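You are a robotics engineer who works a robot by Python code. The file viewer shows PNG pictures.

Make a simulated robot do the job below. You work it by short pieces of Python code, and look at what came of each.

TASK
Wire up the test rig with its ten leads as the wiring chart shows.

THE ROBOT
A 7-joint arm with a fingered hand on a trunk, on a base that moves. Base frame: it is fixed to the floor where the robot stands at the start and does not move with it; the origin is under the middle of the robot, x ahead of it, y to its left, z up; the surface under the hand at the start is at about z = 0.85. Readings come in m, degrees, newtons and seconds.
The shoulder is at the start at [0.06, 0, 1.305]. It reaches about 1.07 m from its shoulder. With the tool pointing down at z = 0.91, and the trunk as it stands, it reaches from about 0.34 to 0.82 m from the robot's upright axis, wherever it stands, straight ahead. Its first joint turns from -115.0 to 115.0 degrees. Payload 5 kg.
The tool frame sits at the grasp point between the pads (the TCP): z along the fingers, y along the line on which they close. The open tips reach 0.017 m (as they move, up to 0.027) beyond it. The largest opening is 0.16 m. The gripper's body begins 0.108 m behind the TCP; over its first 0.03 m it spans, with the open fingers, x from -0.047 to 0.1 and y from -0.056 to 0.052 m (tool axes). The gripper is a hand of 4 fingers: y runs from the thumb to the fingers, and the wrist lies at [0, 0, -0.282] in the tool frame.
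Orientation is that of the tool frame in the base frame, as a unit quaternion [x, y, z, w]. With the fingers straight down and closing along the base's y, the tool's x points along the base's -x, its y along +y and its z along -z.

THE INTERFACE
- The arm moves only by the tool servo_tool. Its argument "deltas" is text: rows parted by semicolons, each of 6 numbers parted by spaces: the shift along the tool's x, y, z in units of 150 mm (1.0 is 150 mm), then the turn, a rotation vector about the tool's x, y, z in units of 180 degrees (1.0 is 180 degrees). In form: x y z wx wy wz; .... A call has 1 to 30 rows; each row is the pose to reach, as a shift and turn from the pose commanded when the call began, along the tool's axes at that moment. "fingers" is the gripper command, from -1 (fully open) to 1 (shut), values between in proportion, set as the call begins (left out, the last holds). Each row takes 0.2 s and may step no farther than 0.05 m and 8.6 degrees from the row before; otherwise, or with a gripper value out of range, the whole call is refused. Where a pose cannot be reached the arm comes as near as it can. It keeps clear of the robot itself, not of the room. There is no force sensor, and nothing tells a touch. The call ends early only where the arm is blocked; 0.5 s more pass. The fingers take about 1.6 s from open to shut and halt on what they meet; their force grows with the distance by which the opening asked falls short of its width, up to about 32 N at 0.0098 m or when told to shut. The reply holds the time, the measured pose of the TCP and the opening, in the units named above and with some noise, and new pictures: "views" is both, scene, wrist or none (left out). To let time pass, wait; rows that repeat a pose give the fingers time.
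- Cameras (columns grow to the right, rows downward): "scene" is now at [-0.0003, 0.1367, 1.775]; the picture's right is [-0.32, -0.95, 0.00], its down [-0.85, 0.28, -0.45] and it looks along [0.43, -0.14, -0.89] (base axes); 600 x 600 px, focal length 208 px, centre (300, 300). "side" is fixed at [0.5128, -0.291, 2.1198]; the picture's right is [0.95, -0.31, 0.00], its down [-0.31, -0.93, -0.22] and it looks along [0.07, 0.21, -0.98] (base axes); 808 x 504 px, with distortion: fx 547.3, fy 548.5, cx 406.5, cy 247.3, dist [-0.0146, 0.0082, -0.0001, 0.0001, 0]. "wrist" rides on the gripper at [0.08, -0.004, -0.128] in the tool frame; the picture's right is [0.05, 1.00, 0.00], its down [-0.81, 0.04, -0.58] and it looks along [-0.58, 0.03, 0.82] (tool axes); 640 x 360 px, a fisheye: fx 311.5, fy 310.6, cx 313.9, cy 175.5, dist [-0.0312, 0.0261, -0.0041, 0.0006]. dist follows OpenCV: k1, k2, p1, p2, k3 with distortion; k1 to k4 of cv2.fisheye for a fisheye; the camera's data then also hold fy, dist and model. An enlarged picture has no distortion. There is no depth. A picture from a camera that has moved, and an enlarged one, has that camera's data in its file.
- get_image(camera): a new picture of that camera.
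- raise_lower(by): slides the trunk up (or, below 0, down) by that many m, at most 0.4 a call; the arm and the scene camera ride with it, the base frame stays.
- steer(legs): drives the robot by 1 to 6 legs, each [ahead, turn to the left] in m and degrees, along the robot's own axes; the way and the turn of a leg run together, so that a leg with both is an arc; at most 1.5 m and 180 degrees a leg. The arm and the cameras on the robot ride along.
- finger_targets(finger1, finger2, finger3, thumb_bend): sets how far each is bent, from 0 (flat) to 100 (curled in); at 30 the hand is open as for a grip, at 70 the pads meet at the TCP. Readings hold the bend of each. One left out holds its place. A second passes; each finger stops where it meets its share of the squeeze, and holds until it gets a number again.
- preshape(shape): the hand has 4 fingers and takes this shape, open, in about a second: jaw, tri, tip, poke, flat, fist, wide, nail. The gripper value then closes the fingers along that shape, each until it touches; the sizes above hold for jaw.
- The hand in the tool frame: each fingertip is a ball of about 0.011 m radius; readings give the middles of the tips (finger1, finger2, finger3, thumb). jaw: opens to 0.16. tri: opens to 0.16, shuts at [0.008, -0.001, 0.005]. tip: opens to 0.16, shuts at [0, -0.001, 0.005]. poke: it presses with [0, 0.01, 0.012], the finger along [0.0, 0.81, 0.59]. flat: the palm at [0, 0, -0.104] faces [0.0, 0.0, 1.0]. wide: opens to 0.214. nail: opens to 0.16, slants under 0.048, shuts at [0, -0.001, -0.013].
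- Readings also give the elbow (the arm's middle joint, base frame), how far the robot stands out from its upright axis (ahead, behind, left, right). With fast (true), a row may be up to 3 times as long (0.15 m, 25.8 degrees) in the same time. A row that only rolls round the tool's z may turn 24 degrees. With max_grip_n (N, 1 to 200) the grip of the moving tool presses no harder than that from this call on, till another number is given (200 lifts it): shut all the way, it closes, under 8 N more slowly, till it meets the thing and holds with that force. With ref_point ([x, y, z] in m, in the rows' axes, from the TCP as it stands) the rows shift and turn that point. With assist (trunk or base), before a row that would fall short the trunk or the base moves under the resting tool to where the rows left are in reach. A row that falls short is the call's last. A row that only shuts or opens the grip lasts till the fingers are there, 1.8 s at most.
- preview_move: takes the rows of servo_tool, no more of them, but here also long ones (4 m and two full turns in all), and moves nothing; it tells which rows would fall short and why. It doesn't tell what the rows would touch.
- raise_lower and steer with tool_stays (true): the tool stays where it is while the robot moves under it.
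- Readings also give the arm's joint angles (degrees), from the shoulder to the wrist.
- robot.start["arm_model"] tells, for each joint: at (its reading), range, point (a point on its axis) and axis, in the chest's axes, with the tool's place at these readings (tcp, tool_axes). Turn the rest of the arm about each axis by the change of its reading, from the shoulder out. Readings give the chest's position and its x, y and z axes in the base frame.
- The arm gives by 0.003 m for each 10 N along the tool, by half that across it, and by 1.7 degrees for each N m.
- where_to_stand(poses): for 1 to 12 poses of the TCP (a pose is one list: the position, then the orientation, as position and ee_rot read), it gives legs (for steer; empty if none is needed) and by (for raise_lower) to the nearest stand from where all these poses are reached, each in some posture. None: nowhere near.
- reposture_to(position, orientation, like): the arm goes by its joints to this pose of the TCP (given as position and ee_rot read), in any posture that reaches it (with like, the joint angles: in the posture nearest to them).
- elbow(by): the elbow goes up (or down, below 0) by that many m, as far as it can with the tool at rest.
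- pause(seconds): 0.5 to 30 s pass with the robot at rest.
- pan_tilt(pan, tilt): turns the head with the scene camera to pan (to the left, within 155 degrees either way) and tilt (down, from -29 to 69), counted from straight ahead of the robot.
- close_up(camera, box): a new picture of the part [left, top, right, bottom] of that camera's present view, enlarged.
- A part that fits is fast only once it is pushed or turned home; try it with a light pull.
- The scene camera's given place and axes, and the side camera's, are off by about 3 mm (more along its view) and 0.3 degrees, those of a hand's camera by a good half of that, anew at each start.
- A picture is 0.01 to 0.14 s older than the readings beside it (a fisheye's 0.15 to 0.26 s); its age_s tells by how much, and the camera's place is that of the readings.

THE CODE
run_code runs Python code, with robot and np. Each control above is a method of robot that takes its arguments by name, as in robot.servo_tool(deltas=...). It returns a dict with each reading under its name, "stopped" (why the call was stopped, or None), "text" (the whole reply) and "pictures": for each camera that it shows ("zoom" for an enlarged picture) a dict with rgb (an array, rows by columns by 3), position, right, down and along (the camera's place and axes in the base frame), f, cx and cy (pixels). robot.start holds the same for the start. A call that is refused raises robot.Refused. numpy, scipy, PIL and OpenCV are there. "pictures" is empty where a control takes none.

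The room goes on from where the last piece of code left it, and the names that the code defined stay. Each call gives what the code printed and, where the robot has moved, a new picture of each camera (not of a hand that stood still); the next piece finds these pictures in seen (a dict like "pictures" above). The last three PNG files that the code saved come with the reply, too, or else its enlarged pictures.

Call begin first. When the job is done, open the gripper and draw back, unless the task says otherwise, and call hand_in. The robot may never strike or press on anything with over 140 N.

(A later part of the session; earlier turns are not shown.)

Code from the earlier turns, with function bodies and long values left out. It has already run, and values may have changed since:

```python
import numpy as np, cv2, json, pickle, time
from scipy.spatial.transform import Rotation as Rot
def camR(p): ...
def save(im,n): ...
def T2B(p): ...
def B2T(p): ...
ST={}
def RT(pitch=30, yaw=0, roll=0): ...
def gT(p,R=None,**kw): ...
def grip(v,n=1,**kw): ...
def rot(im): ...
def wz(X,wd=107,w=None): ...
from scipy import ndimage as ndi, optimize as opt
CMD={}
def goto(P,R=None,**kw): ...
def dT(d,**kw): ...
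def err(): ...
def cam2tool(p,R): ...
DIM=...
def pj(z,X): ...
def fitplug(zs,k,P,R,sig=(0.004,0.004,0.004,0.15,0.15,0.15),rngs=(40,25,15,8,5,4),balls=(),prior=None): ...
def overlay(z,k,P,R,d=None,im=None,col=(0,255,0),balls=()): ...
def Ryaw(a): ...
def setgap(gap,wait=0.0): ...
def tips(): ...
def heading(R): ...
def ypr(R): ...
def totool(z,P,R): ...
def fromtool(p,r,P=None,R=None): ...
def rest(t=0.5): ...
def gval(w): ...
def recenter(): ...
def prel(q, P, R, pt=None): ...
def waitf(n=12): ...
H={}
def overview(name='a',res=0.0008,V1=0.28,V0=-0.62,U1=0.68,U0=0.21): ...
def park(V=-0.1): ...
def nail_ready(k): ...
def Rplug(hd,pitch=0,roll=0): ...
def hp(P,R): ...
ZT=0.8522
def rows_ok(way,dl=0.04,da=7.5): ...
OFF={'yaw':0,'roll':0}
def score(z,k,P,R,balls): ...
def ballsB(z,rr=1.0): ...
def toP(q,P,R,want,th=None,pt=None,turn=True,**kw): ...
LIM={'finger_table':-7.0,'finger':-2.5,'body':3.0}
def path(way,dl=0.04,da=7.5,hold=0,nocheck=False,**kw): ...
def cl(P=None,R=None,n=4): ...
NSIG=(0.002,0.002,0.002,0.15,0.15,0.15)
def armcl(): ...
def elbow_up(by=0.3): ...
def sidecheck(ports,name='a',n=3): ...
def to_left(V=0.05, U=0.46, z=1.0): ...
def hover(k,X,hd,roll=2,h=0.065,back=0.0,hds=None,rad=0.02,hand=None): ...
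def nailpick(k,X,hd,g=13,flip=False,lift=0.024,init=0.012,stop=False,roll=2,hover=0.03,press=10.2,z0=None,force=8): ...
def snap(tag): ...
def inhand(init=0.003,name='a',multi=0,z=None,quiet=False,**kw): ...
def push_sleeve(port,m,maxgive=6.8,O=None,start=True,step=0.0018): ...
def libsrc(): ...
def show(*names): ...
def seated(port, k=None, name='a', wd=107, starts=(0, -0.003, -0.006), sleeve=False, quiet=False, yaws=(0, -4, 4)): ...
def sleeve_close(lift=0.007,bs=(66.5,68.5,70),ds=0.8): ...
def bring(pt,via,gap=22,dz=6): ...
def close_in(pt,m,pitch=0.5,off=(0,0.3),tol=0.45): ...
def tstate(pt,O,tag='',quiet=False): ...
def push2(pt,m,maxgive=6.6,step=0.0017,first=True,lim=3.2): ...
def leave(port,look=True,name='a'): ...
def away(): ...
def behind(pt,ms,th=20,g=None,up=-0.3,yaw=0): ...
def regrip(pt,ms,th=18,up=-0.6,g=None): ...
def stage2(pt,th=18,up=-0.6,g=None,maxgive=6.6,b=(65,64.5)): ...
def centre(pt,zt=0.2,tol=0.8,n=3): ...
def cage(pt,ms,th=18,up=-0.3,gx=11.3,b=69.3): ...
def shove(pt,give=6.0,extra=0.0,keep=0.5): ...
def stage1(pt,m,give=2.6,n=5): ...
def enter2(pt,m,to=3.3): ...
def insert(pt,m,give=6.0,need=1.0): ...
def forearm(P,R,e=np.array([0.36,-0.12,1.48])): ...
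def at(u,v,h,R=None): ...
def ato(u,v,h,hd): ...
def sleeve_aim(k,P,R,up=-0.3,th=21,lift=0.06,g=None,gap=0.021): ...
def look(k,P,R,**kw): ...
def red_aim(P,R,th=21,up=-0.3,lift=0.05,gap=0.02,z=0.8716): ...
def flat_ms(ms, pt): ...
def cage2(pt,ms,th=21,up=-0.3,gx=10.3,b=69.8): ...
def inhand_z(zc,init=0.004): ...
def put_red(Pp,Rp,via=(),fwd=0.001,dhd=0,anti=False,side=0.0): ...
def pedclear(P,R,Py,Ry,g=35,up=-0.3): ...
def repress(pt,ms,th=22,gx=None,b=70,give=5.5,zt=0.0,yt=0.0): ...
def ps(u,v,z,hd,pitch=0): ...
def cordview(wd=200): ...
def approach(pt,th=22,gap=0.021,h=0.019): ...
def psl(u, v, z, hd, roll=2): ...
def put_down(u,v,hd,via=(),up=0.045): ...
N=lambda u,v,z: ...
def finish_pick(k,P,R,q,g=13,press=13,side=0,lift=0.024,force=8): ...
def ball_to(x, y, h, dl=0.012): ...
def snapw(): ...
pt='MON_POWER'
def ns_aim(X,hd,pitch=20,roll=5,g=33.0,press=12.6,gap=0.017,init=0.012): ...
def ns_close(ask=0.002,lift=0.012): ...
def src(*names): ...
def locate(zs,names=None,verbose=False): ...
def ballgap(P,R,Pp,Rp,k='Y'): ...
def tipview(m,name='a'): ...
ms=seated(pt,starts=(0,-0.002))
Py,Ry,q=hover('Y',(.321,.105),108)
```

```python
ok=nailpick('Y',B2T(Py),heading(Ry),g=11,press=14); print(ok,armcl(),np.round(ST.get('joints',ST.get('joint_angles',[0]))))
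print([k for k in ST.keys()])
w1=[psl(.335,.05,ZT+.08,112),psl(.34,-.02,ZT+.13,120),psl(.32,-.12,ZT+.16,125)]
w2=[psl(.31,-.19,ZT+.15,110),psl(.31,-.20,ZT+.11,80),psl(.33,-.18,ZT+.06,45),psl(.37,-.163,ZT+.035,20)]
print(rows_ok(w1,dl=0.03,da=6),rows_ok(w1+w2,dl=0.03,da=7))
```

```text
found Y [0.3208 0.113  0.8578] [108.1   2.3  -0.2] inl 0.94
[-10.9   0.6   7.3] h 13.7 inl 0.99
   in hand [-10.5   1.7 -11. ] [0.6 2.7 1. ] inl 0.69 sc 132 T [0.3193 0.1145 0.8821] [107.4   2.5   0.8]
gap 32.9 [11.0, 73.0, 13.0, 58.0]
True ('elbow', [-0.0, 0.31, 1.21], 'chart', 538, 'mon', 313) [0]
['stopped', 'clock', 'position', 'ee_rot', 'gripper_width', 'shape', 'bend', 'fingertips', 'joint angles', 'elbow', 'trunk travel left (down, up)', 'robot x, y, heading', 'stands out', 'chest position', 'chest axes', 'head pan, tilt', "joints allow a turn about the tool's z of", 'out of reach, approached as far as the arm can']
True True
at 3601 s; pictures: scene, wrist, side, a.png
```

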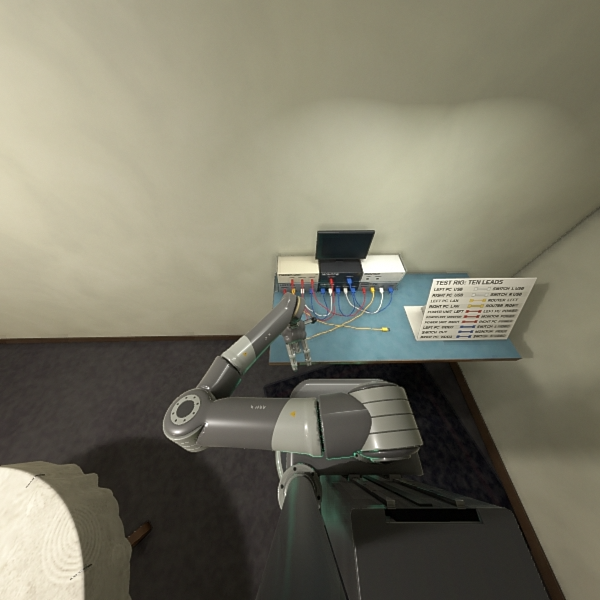

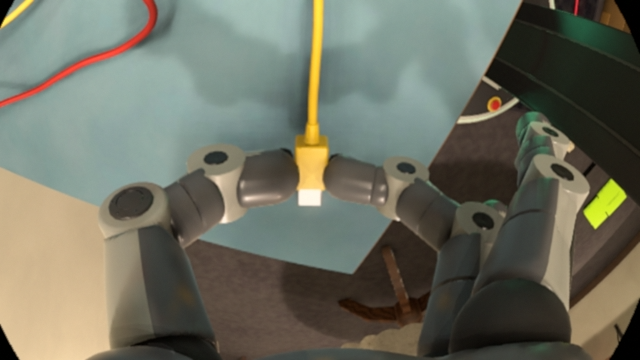

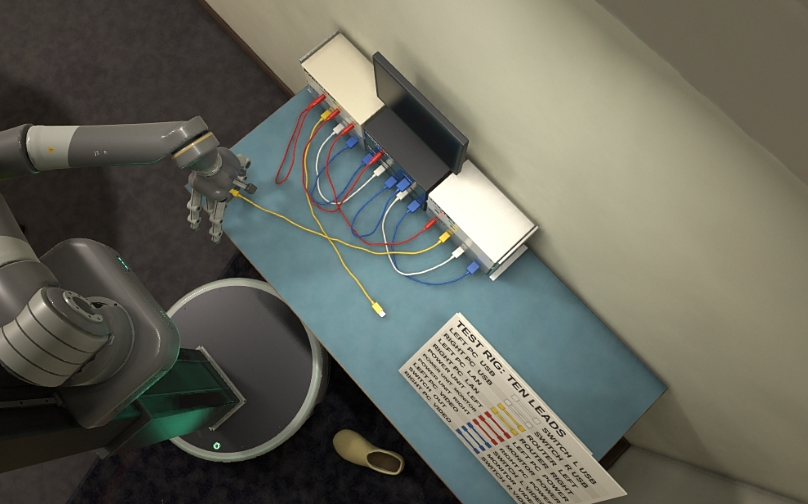

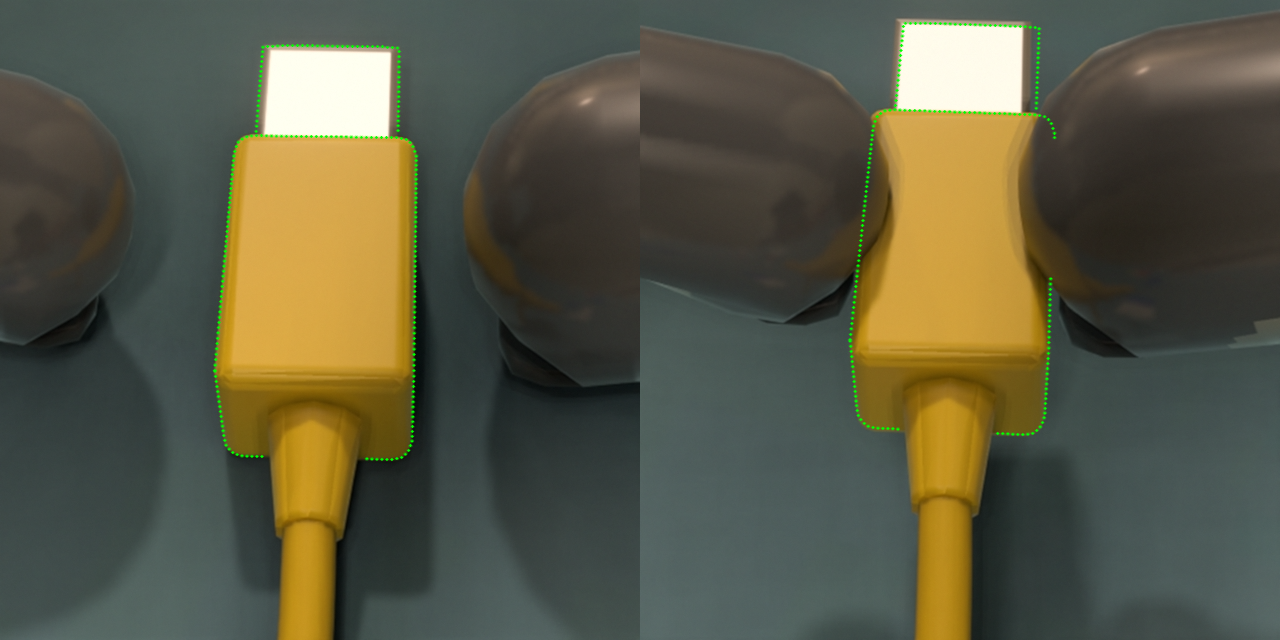

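```python
path(w1,dl=0.02,da=4); rest(); recenter(); q=inhand(init=0.004,sig=NSIG); print(armcl(),np.round(ST['joint angles']))
```

```text
in hand [-11.1   1.4 -10.7] [-0.6  0.4  0.8] inl 0.78 sc 153 T [ 0.3001 -0.0954  1.0148] [126.2   0.3   1.4]
('elbow', [0.17, 0.26, 1.22], 'chart', 388, 'mon', 327) [ -69.   99.  -94.  142.  -47. -123.  -67.]
at 3605 s; pictures: scene, wrist, side, a.png
```

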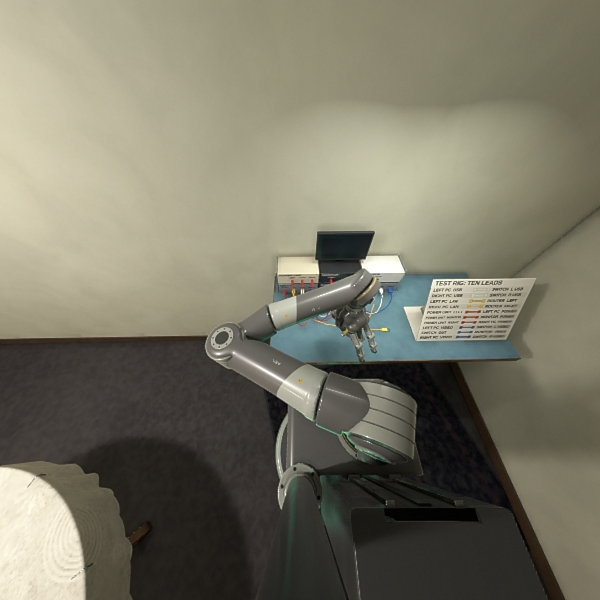

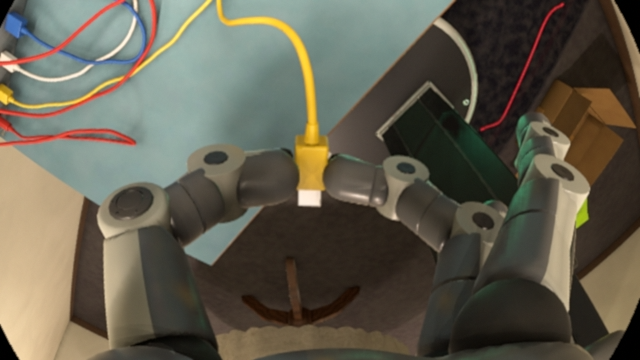

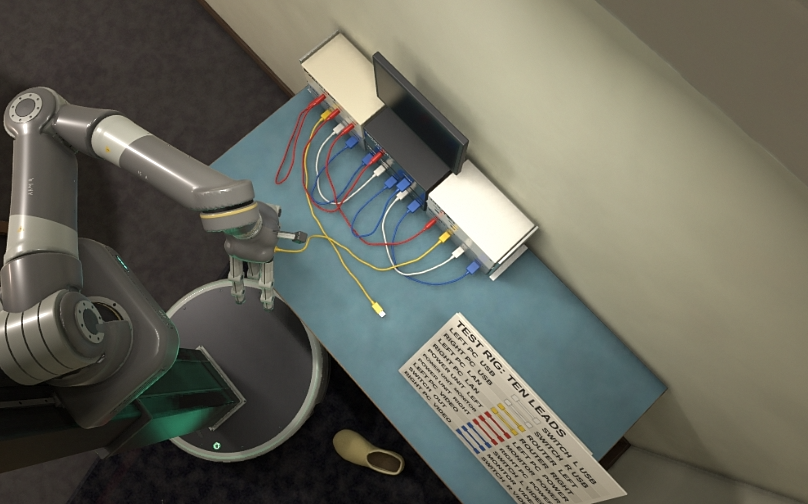

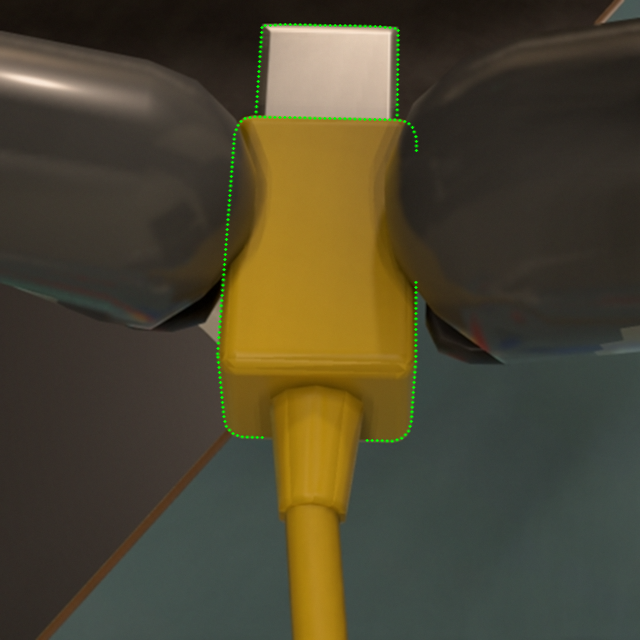

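```python
w=[psl(.30,-.20,ZT+.18,105),psl(.27,-.28,ZT+.20,80),psl(.245,-.30,ZT+.19,60)]
print(rows_ok(w,dl=0.025,da=6))
if rows_ok(w,dl=0.025,da=6): path(w,dl=0.02,da=5); rest(); recenter(); q=inhand(init=0.004,sig=NSIG); print(armcl(),np.round(ST['joint angles']))
```

```text
True
   in hand [-11.4   1.3 -10.5] [-0.7 -0.4  0. ] inl 0.78 sc 139 T [ 0.2607 -0.2714  1.0416] [59.9 -0.7  2.1]
('elbow', [0.33, 0.1, 1.28], 'chart', 299, 'mon', 301) [ -34.   90.  -97.  139.  -57. -118.  -36.]
at 3609 s; pictures: scene, wrist, side, a.png
```

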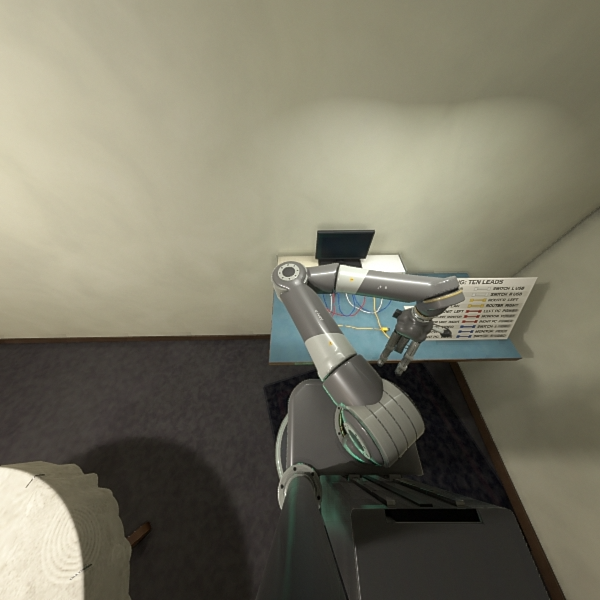

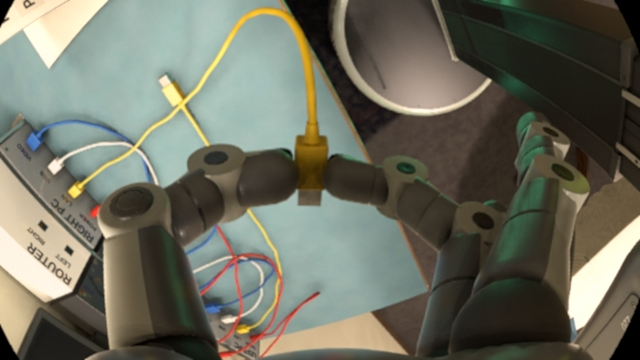

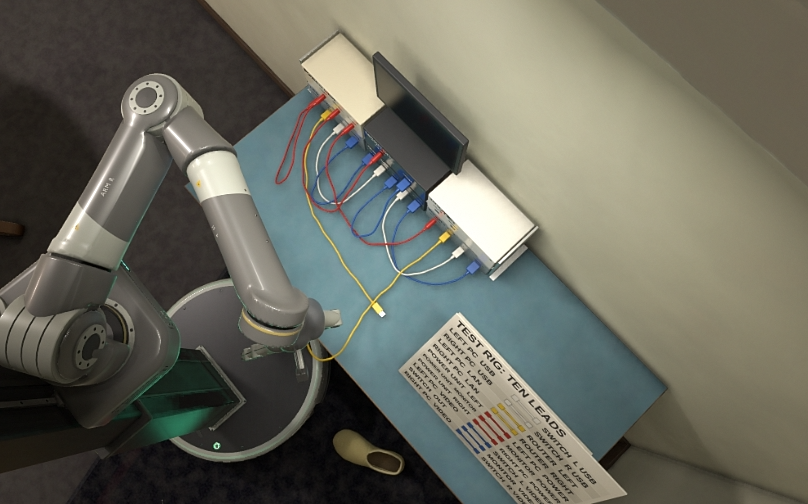

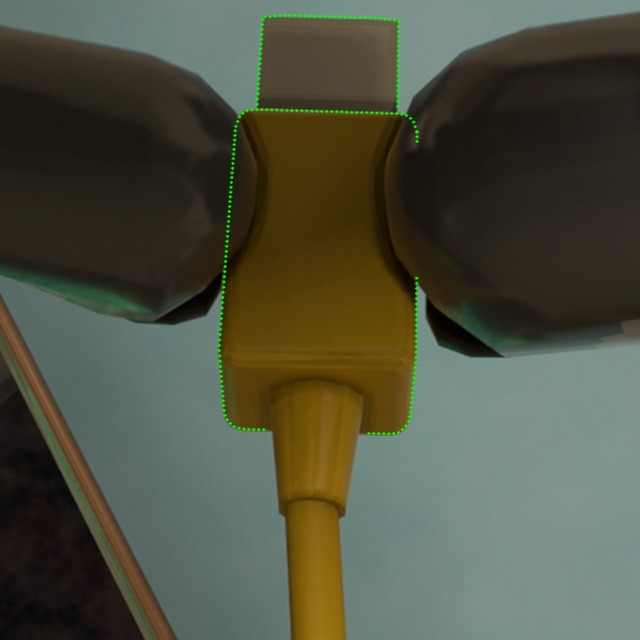

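```python
w=[psl(.265,-.25,ZT+.13,55),psl(.295,-.20,ZT+.08,40),psl(.325,-.175,ZT+.05,25),psl(.355,-.165,ZT+.035,15)]
print(rows_ok(w,dl=0.025,da=6))
if rows_ok(w,dl=0.025,da=6): path(w,dl=0.02,da=5); rest(); recenter(); q=inhand(init=0.004,sig=NSIG); print(armcl(),np.round(ST['joint angles']))
```

```text
True
   in hand [-10.7   1.4 -11.1] [-0.5  0.6  0.1] inl 0.79 sc 156 T [ 0.3894 -0.1588  0.8882] [15.2  0.5  1.9]
('elbow', [0.26, 0.19, 1.28], 'chart', 266, 'mon', 249) [-50.  87. -71. 127. -54. -89.  23.]
at 3613 s; pictures: scene, wrist, side, a.png
```

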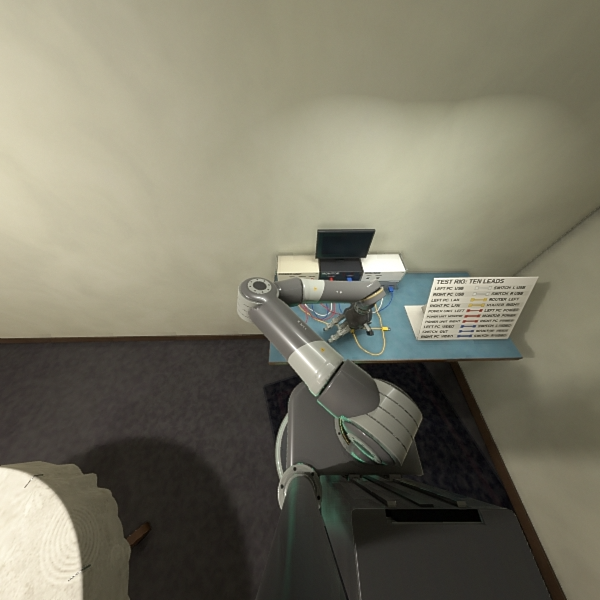

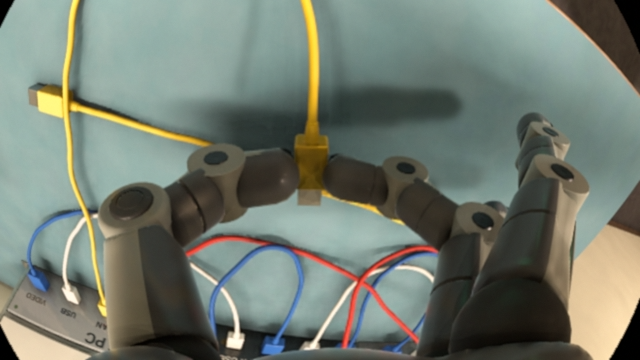

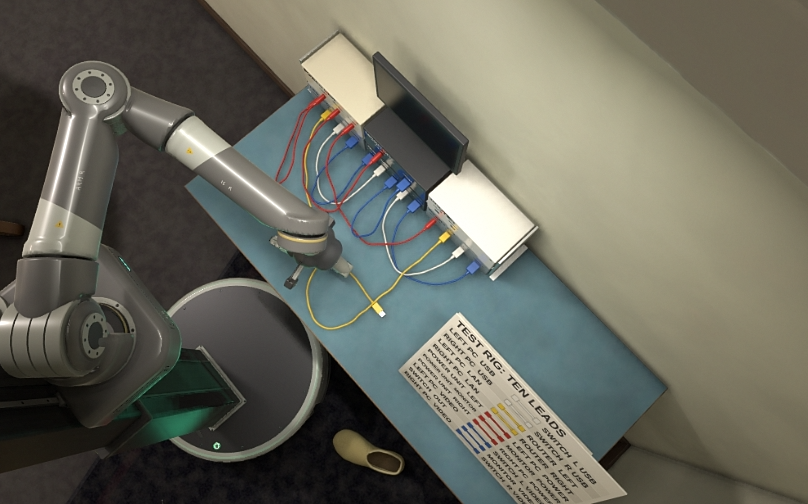

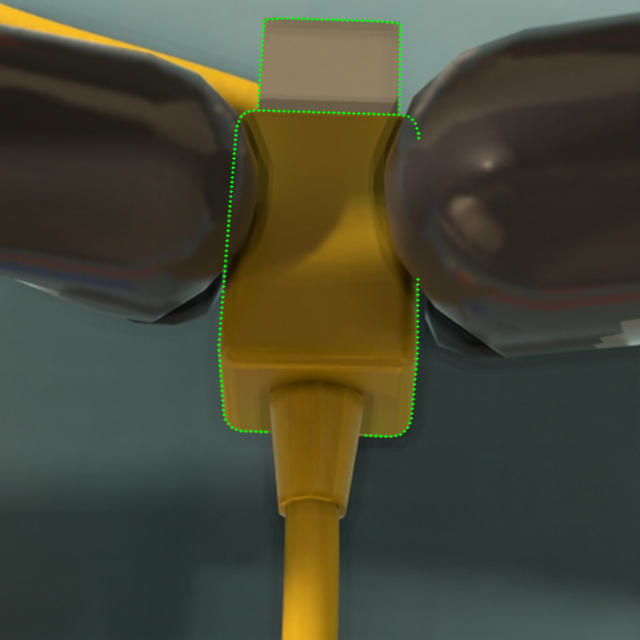

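```python
path([psl(.335,-.182,ZT+.025,-4)],dl=0.012,da=4); rest(); recenter(); q=inhand(init=0.004,sig=NSIG)
open('lib72.py','w').write('''
def cordline(C,hd,half=0.035,rng=0.025,h=0.002,z=None,name='a',k='Y',wd=170):
    # centre line of a yellow cord that lies on the table across heading hd near C
    z=z or wz(T2B([C[0],C[1],ZT+h]),wd); a=np.radians(hd); ex=np.array([np.cos(a),np.sin(a)]); ey=np.array([-ex[1],ex[0]])
    xs=np.arange(rng,-rng,-0.0001); ys=np.arange(half,-half,-0.0001); X,Y=np.meshgrid(xs,ys,indexing='ij')
    Q=np.array(C[:2])+X[...,None]*ex+Y[...,None]*ey; uv=pj(z,T2B(np.c_[Q.reshape(-1,2),np.full(X.size,ZT+h)])).reshape(X.shape+(2,)).astype(np.float32)
    im=cv2.remap(z['rgb'],uv[...,0],uv[...,1],cv2.INTER_LINEAR); f=im.astype(float); M=(f[...,0]-f[...,2])/(f[...,0]+f[...,2]+10)>0.33
    pts=[]
    for j in range(0,len(ys),5):
        lab,n=ndi.label(M[:,j]); c=[np.where(lab==i+1)[0] for i in range(n)]; c=[i for i in c if 35<len(i)<70]
        if len(c)==1: pts.append((ys[j],xs[c[0]].mean(),len(c[0])*0.1))
    pts=np.array(pts); co=np.polyfit(pts[:,0],pts[:,1],2)
    for y in ys[::10]: cv2.circle(im,(int(round((half-y)/0.0001)),int(round((rng-np.polyval(co,y))/0.0001))),1,(255,0,255),-1)
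    if name: save(im,name)
    X0=np.array(C[:2])+ex*co[2]; nrm=hd-np.degrees(np.arctan(co[1])); print('cord at',X0.round(4),'normal %.1f'%nrm,'n',len(pts),'width %.1f'%np.median(pts[:,2])); return X0,nrm
''')
exec(open('lib72.py').read()); X0,nrm=cordline((.402,-.187),-4)
```

```text
in hand [-10.5   1.4 -11.2] [-0.5  0.8  0.1] inl 0.78 sc 160 T [ 0.3688 -0.1844  0.8792] [-4.1  1.   1.8]
cord at [ 0.4081 -0.1874] normal -12.9 n 114 width 5.4
at 3615 s; pictures: scene, wrist, side, a.png
```

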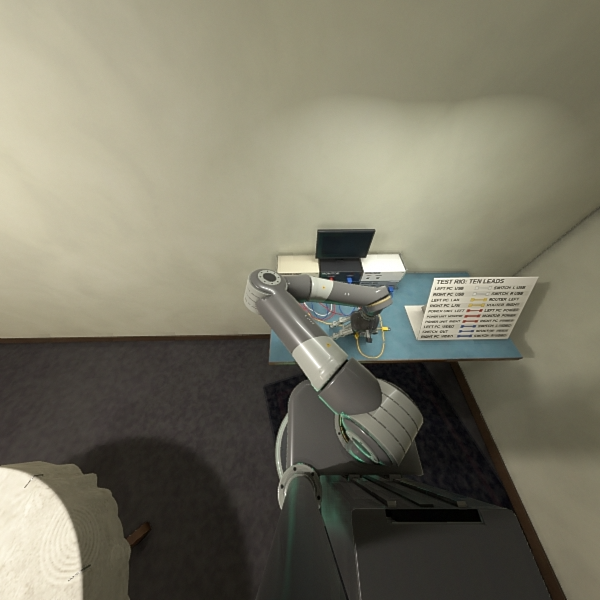

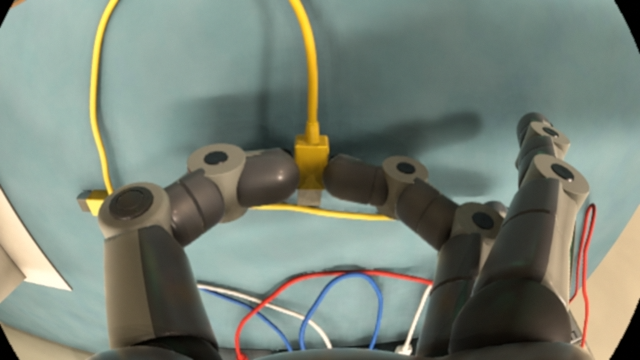

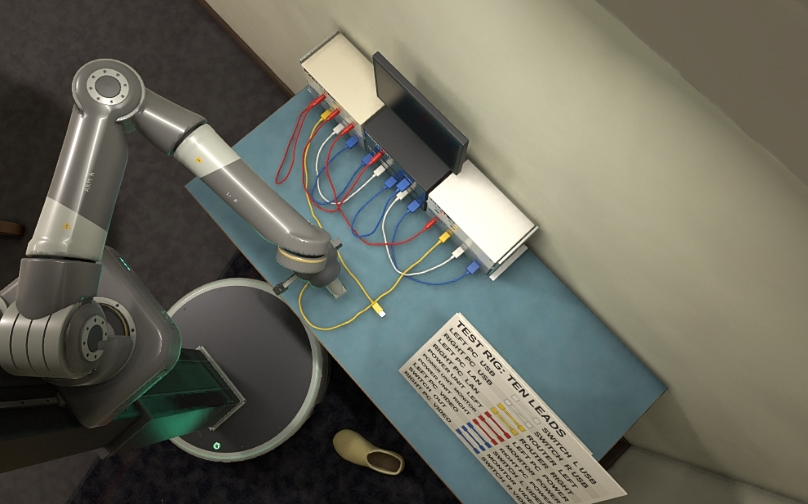

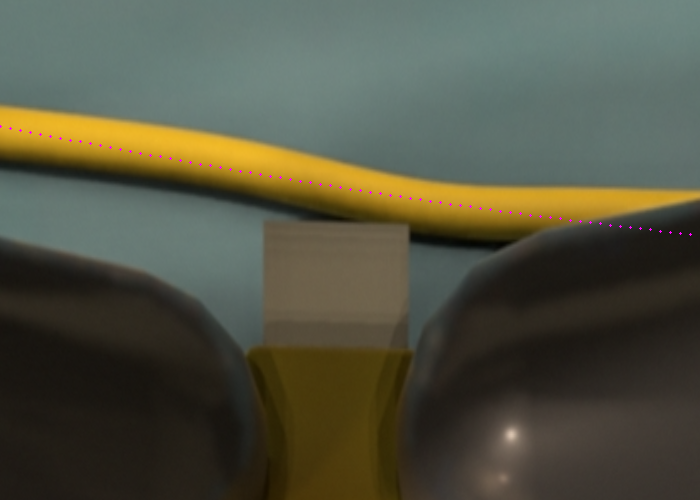

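```python
open('lib73.py','w').write('''
def cord_pose(X0,hd,fx=18.5,pitch=8,zc=4.1):
    R=Ryaw(hd)@Rot.from_euler('y',pitch,degrees=True).as_matrix()
    return T2B([X0[0],X0[1],ZT+zc/1000])+R@np.array([fx,0,DIM['Y']['H']/2])/1000,R
def fit_tilt(P0,hd,pitches=(0,6,12),wd=110,name='a',dxs=(-0.003,0,0.003),dys=(0,),dhs=(0,)):
    z=wz(P0-Ryaw(hd)[:,0]*0.012,wd); best=None; b=ballsB(z)
    for pi in pitches:
      for dh in dhs:
        for dx in dxs:
          for dy in dys:
            R0=Ryaw(hd+dh)@Rot.from_euler('y',pi,degrees=True).as_matrix(); Q=P0+Ryaw(hd)@[dx,dy,0]; Q[2]=ZT+0.0067
            P,R,q=fitplug([z],'Y',Q,R0,sig=(0.004,0.004,0.0015,0.1,0.1,0.2),rngs=(16,10,6,4),balls=b); sc=score(z,'Y',P,R,b)
            if best is None or sc>best[0]: best=(sc,P,R,q)
    sc,P,R,q=best; q['z']=z; q['im']=rot(overlay(z,'Y',P,R,balls=b))
    if name: save(q['im'],name)
    print('tilted',B2T(P).round(4),ypr(R).round(1),'inl %.2f'%q['inl'],'pinch height %.1f'%((P-R[:,0]*0.0326)[2]*1000-ZT*1000)); return P,R,q
def put_cord(X0,hd,via=(),fx=18.5,pitch=8):
    Ps,Rs=cord_pose(X0,hd,fx,pitch,4.1+0.8)
    path(list(via)+[hp(Ps+[0,0,0.006],Rs)],dl=0.012,da=4); rest(); recenter(); inhand(init=0.004,sig=NSIG,quiet=True)
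    path([hp(Ps,Rs)],dl=0.006,hold=1); rest(); q=inhand(init=0.003,sig=NSIG)
    d=Ps-H['P']
    if np.abs(d).max()>0.0015: goto(CMD['P']+d*0.7,hold=1); rest(); q=inhand(init=0.003,sig=NSIG)
    print(cl(n=3)); im0=q['im']
    grip(gval(0.025),n=3,max_grip_n=200); waitf(); rest(1)
    P,R,q=fit_tilt(Ps,hd,name=None); save(np.hstack([im0,q['im']]),'a'); print('moved',(Ryaw(hd).T@(P-Ps)*1000).round(1)); return P,R
''')
exec(open('lib73.py').read())
X0=np.array([.4045,-.2049]); Ps,Rs=cord_pose(X0,-4); print(B2T(Ps),ypr(Rs))
P,R=put_cord(X0,-4,via=[psl(.345,-.200,ZT+.022,-6)])
```

```text
[ 0.4237 -0.2062  0.8601] [-4.  8.  0.]
   in hand [-10.7   1.3 -11.1] [-0.5  0.9 -0. ] inl 0.80 sc 141 T [ 0.4273 -0.2049  0.8605] [-3.7  8.3  0.5]
   in hand [-10.5   1.4 -11.3] [-0.4  0.8  0.1] inl 0.81 sc 152 T [ 0.4242 -0.2065  0.8616] [-3.8  8.1  0.2]
[(-0.8, 'f3', 'table'), (3.7, 'f2', 'table'), (4.2, 'th', 'table')]
tilted [ 0.4242 -0.2071  0.8608] [-6.5  9.6 -0.2] inl 0.99 pinch height 14.1
moved [ 0.6 -0.8 -0. ]
at 3623 s; pictures: scene, wrist, side, a.png
```

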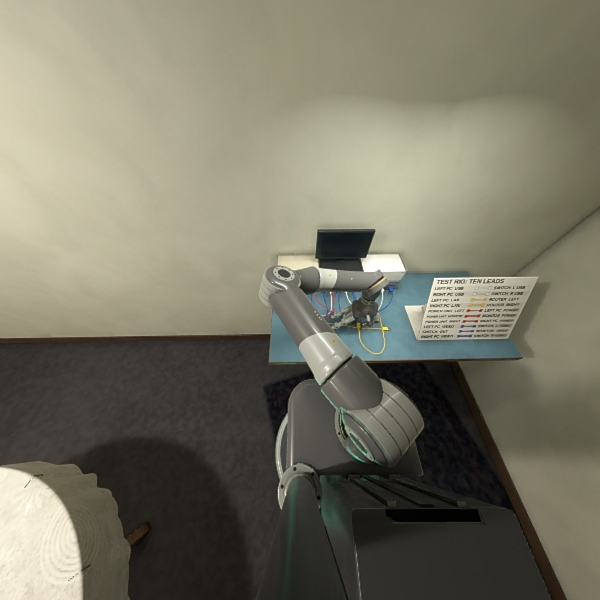

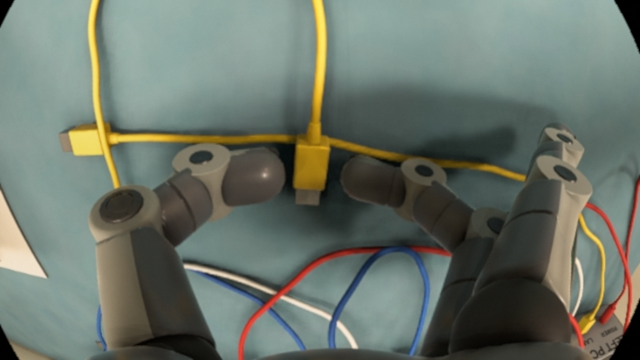

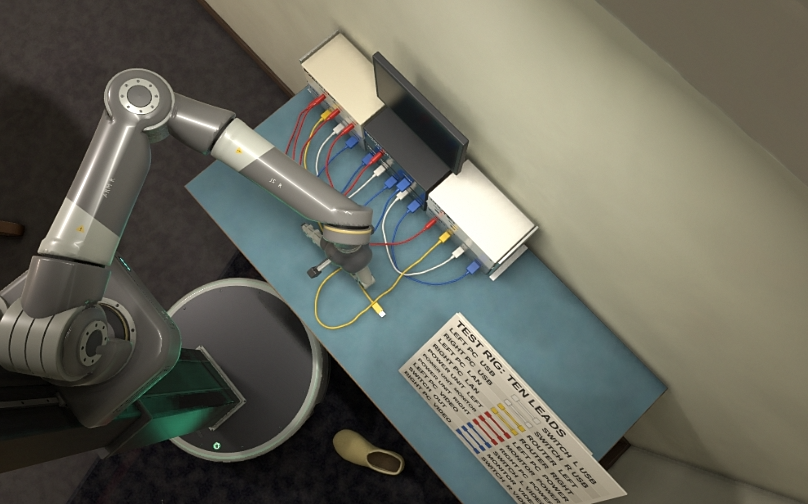

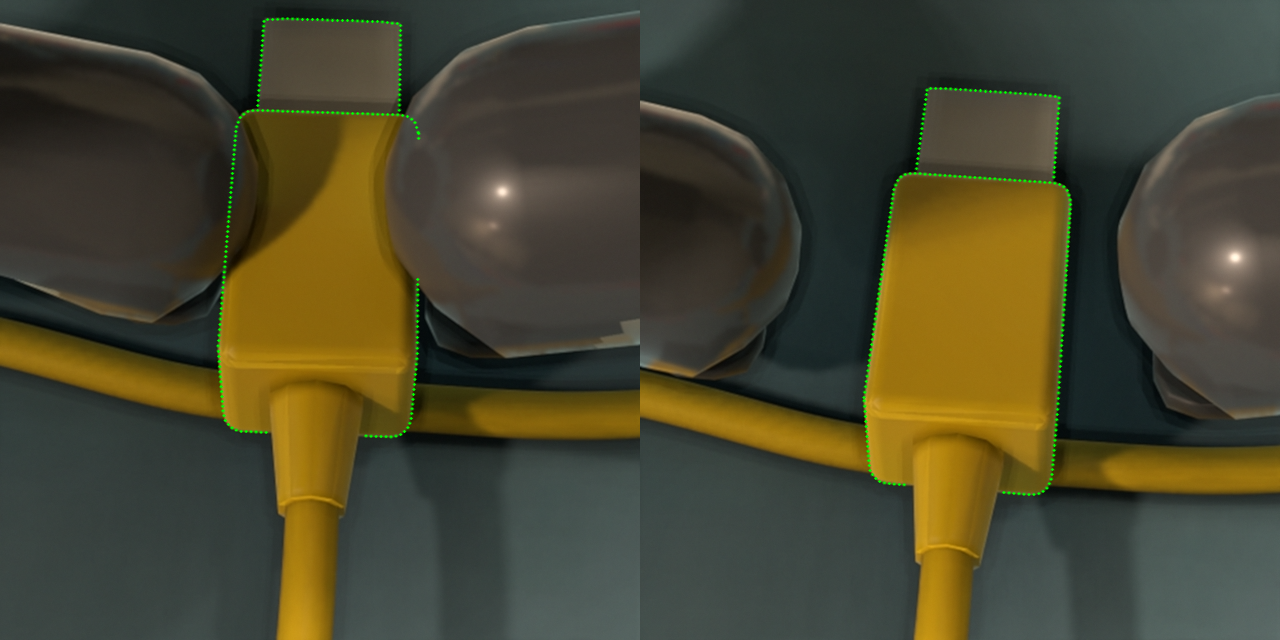

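```python
print(LIM); dT([0,0,0.06],dl=0.02); goto(CMD['P'],RT(11,-6)); elbow_up(.2); print(armcl(),np.round(ST['joint angles']))
sleeve_aim('Y',P,R,up=-0.1,lift=0); save(H['im0'],'a'); print(armcl(),cl(n=4))
```

```text
{'finger_table': -7.0, 'finger': -2.5, 'body': 3.0}
('elbow', [0.28, 0.02, 1.5], 'chart', 253, 'mon', 269) [-24.9, 48.1, -46.1, 130.3, -78.6, -37.8, 10.0]
('elbow', [0.28, 0.02, 1.5], 'chart', 253, 'mon', 269) [-25.  48. -46. 130. -79. -38.  10.]
hand [0.0, 65.0, 100.0, 65.0] (array([-0.0003,  0.0215,  0.0073]), array([-0.0001, -0.0232,  0.0042]))
plug Y T [ 0.423  -0.2073  0.8599] ypr [-6.8  8.9 -0.5] inl 0.98 n 253
plug Y T [ 0.4239 -0.2066  0.8609] ypr [-6.9  8.5 -0.5] inl 1.00 n 247
plug Y T [ 0.4238 -0.2067  0.8594] ypr [-6.9  8.2 -0.4] inl 0.98 n 238
(array([-31.7721,   0.7372,   1.0031]), array([-0. , 20.7, -0.1])) [(-0.2, 'f2', 'table'), (2.7, 'th', 'table'), (16.0, 'f1', 'table')]
plug Y T [ 0.4236 -0.2068  0.8601] ypr [-6.9  7.8 -0.4] inl 0.85 n 207
(array([-33.1199,  -0.5802,   1.2047]), array([-0.1, 20.4, -0.1])) [0.7217 0.4891 1.2192]
plug Y T [ 0.4246 -0.2064  0.8594] ypr [-6.7  7.8 -0.4] inl 0.85 n 207
(array([-33.4367,  -1.5662,   1.3651]), array([-0.3, 20.4, -0.3])) [-0.5384 -0.9671  2.6868]
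('elbow', [0.3, 0.02, 1.47], 'chart', 259, 'mon', 299) [(1.0, 'f2', 'table'), (1.7, 'th', 'table'), (15.0, 'f1', 'table'), (48.8, 'f3', 'table')]
at 3642 s; pictures: scene, wrist, side, a.png
```

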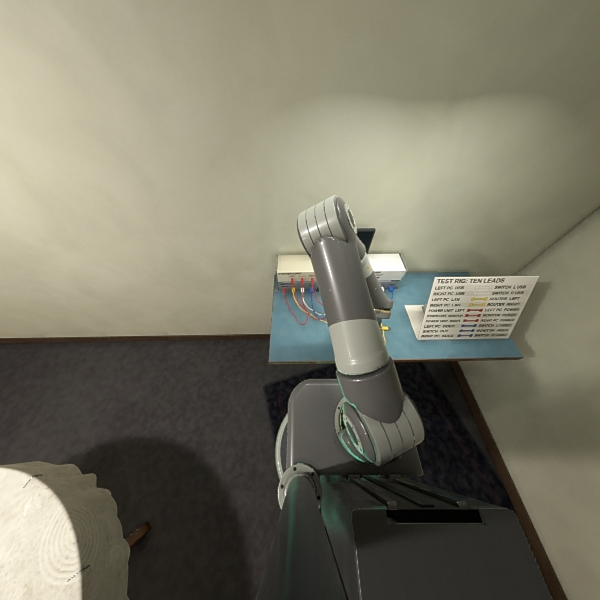

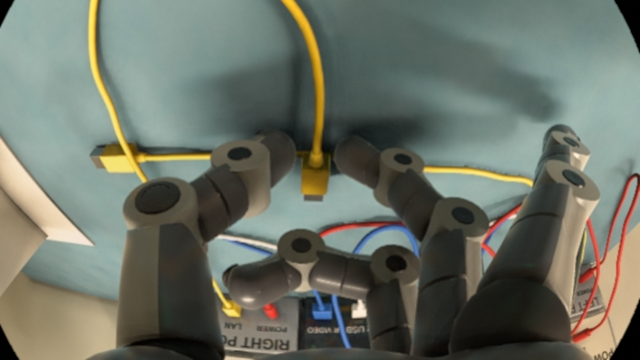

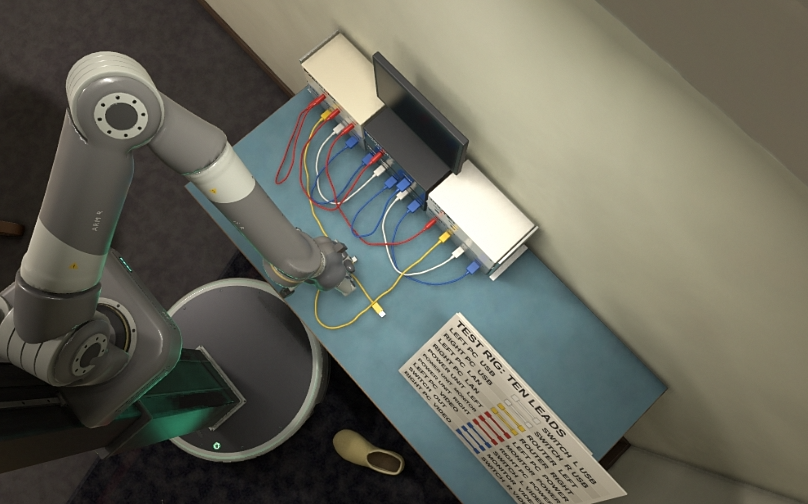

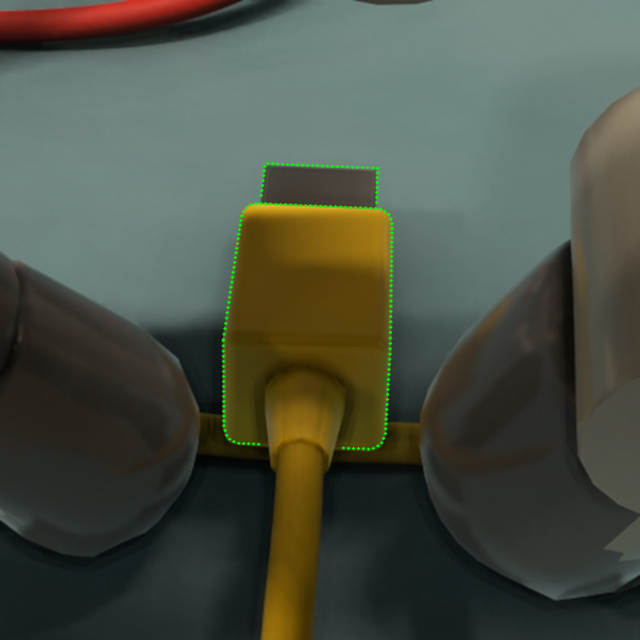

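```python
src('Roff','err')
dT([0,0,0.005],hold=1); rest(); recenter()
P,R=H['P'],H['R']
z=wz(T2B([.41,-.205,ZT+.008]),107); Pt,Rt=cam2tool(z['position'],camR(z)); P,R=fromtool(H['pt'],H['rt'],Pt,Rt)
P,R,q=look('Y',T2B([.4238,-.2067,.8597]),Rplug(-6.8,8.2,-0.4),init=0); print(prel(q,P,R))
OFF['roll']=4; toP(q,P,R,[-32.6,0,2.2],th=21,dl=0.004); rest()
P,R,q=look('Y',P,R,init=0); print(prel(q,P,R),cl(n=3),tips())
```

```text
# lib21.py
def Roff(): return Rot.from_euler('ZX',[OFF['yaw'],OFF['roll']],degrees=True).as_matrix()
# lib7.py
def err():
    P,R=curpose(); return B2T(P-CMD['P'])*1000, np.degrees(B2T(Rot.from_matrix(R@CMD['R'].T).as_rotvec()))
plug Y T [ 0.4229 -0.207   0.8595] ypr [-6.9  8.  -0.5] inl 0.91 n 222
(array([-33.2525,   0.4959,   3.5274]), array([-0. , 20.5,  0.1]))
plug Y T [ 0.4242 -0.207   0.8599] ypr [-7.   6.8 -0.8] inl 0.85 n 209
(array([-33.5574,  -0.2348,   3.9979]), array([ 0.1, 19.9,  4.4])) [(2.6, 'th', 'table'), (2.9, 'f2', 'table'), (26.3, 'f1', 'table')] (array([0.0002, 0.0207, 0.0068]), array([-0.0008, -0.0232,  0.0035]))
at 3645 s; pictures: scene, wrist, side, a.png
```

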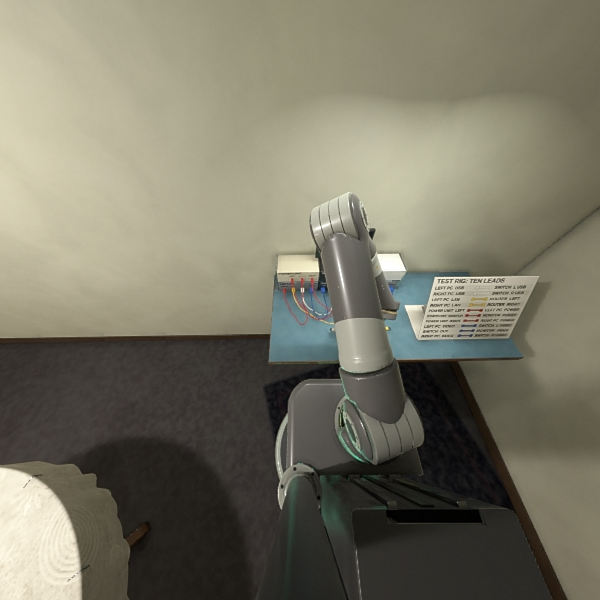

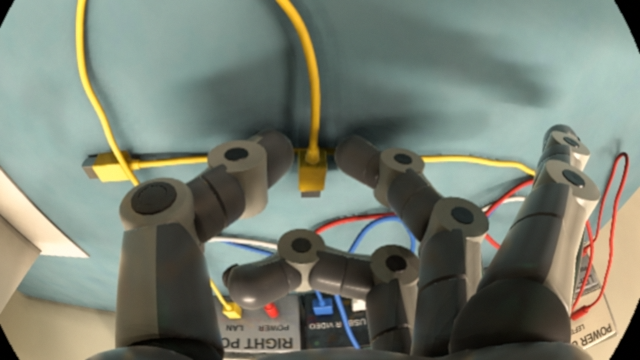

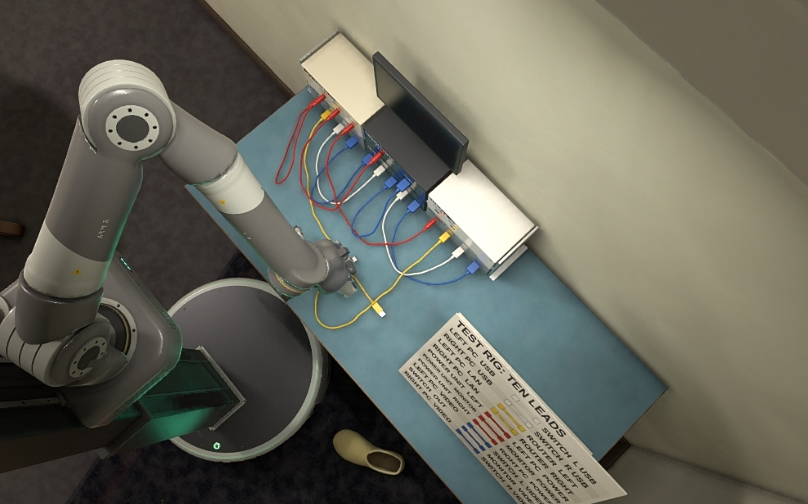

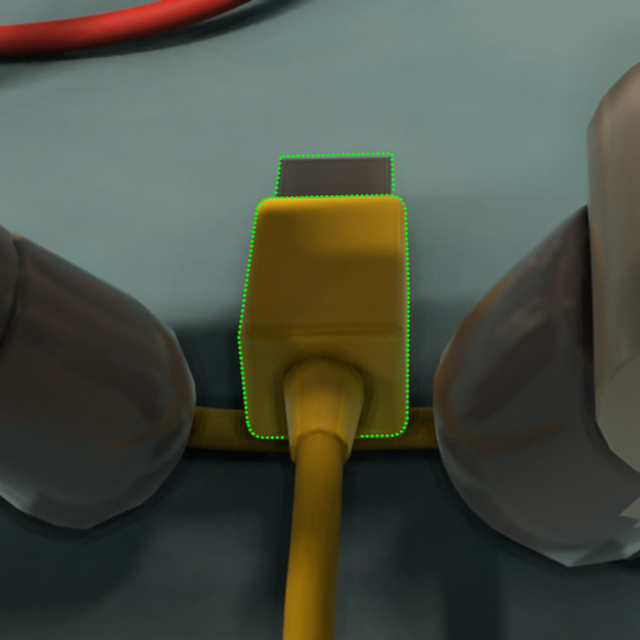

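```python
for i,d in enumerate((0.7,0.9,0.9)):
    e=prel(q,P,R)[0]; w=np.array([-32.7,0,0.1])-e
    if np.abs(w).max()<0.55: break
    goto(CMD['P']+R@(w*d)/1000,hold=1,dl=0.003); rest()
    P,R,q=look('Y',P,R,init=0); print(prel(q,P,R),err()[0].round(1),cl(n=2))
H['k']='Y'; H['pt'],H['rt']=totool(q['z'],P,R); H['im0']=q['im']
```

```text
plug Y T [ 0.424  -0.2057  0.8599] ypr [-7.   6.9 -0.8] inl 0.83 n 203
(array([-33.5516,  -0.1837,   3.677 ]), array([ 0.1, 20. ,  4.1])) [-0.2  0.6  3.7] [(4.0, 'th', 'table'), (4.0, 'f2', 'table')]
plug Y T [ 0.4255 -0.2061  0.8592] ypr [-7.   7.  -0.5] inl 0.85 n 207
(array([-33.2981,  -0.348 ,   3.2573]), array([-0. , 20. ,  3.4])) [-0.5 -0.4  5.5] [(2.4, 'f2', 'table'), (3.3, 'th', 'table')]
plug Y T [ 0.4249 -0.2054  0.8584] ypr [-7.   7.  -0.4] inl 0.85 n 208
(array([-32.9103,   0.0313,   1.6331]), array([ 0. , 20.2,  3.2])) [-0.7 -0.3  6.9] [(1.1, 'f2', 'table'), (3.0, 'th', 'table')]
at 3649 s; pictures: scene, wrist, side, a.png
```

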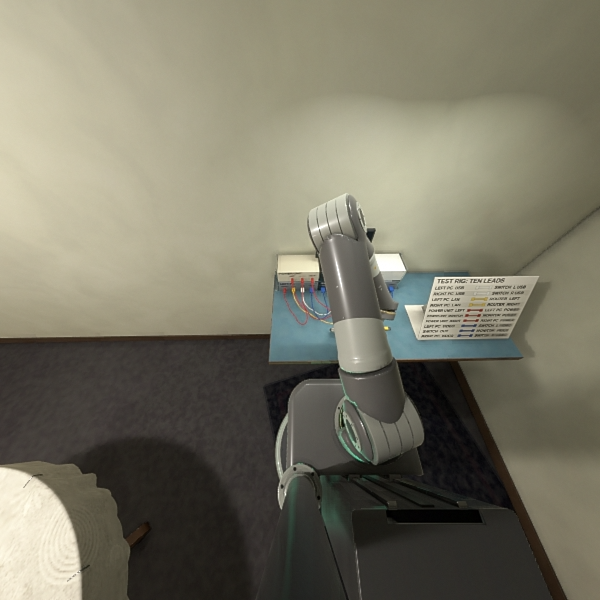

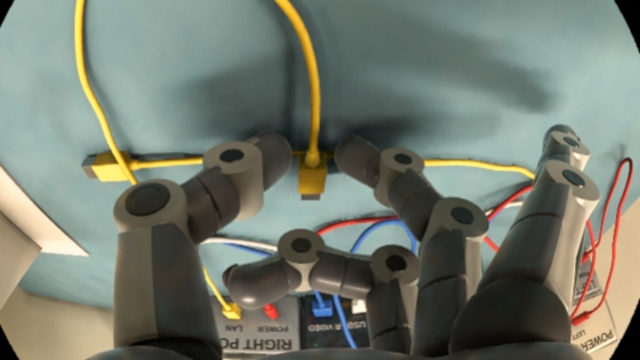

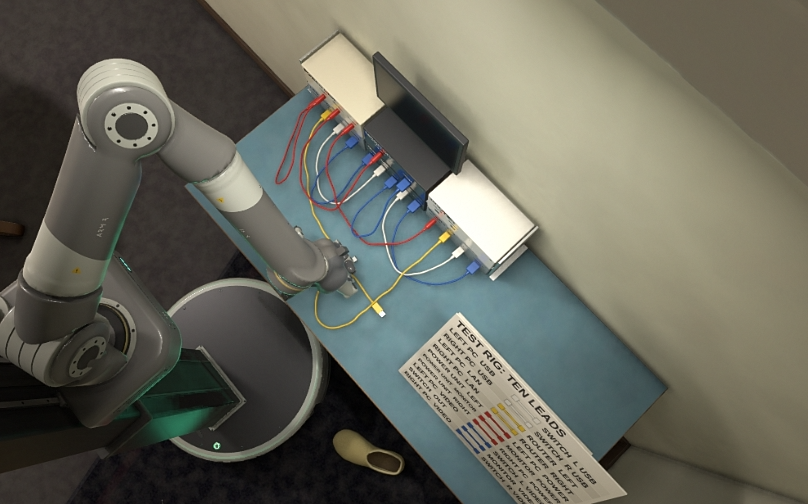

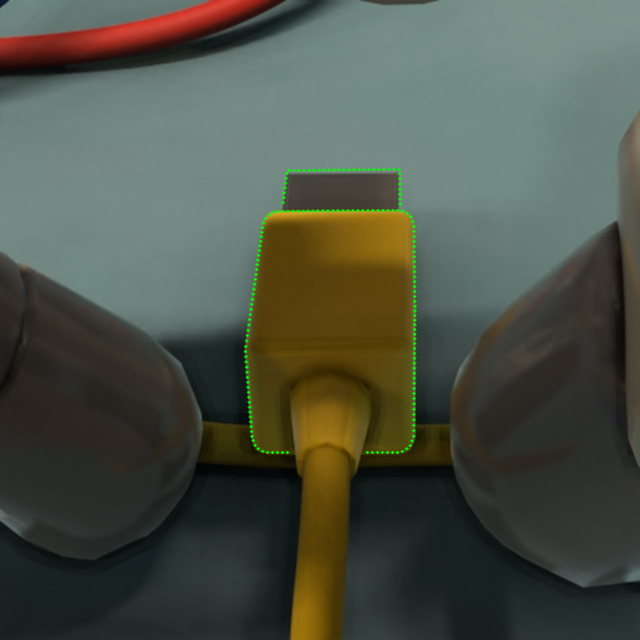

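```python
dT([0,0,0.0095],hold=1,dl=0.005); rest(); recenter(); P,R,q=look('Y',P,R,init=0); print(prel(q,P,R),err()[0].round(1),tips())
OFF['roll']=-3; toP(q,P,R,[-32.7,0,3.5],th=21,dl=0.004); rest()
for i in range(5):
    P,R,q=look('Y',P,R,init=0); e=prel(q,P,R); ez=err()[0][2]; print(e,err()[0].round(1))
    if i==0: ez0=ez
    if ez-ez0>1.4 or e[0][2]<0.3: break
    w=np.array([-32.7,0,0])-e[0]; w[:2]*=0.7; w[2]=max(w[2],-1.3)
    goto(CMD['P']+R@w/1000,hold=1,dl=0.003); rest()
H['k']='Y'; H['pt'],H['rt']=totool(q['z'],P,R); H['im0']=q['im']
```

```text
plug Y T [ 0.4238 -0.2066  0.8601] ypr [-6.9  7.2 -0.5] inl 0.85 n 208
(array([-32.7777,   0.9105,   3.3506]), array([ 0.1, 20.2,  4.1])) [-0.1  0.4 -0.2] (array([-0.0004,  0.0199,  0.006 ]), array([-0.0004, -0.0224,  0.0038]))
plug Y T [ 0.4245 -0.206   0.8607] ypr [-6.8  8.  -0.5] inl 0.89 n 217
(array([-31.9918,  -0.9556,   2.311 ]), array([-0.1, 21.8, -3.1])) [-0.1  0.3 -0.6]
plug Y T [ 0.4241 -0.2077  0.8602] ypr [-6.9  7.8 -0.4] inl 0.85 n 206
(array([-32.8963,   0.4492,   2.1858]), array([-0.1, 21.6, -3.2])) [-1.6  0.7  0.5]
plug Y T [ 0.4243 -0.2082  0.8596] ypr [-6.9  7.9 -0.5] inl 0.86 n 207
(array([-33.2967,   0.7921,   2.3449]), array([-0.1, 21.7, -3. ])) [-1.7  0.9  1.5]
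at 3655 s; pictures: scene, wrist, side, a.png
```

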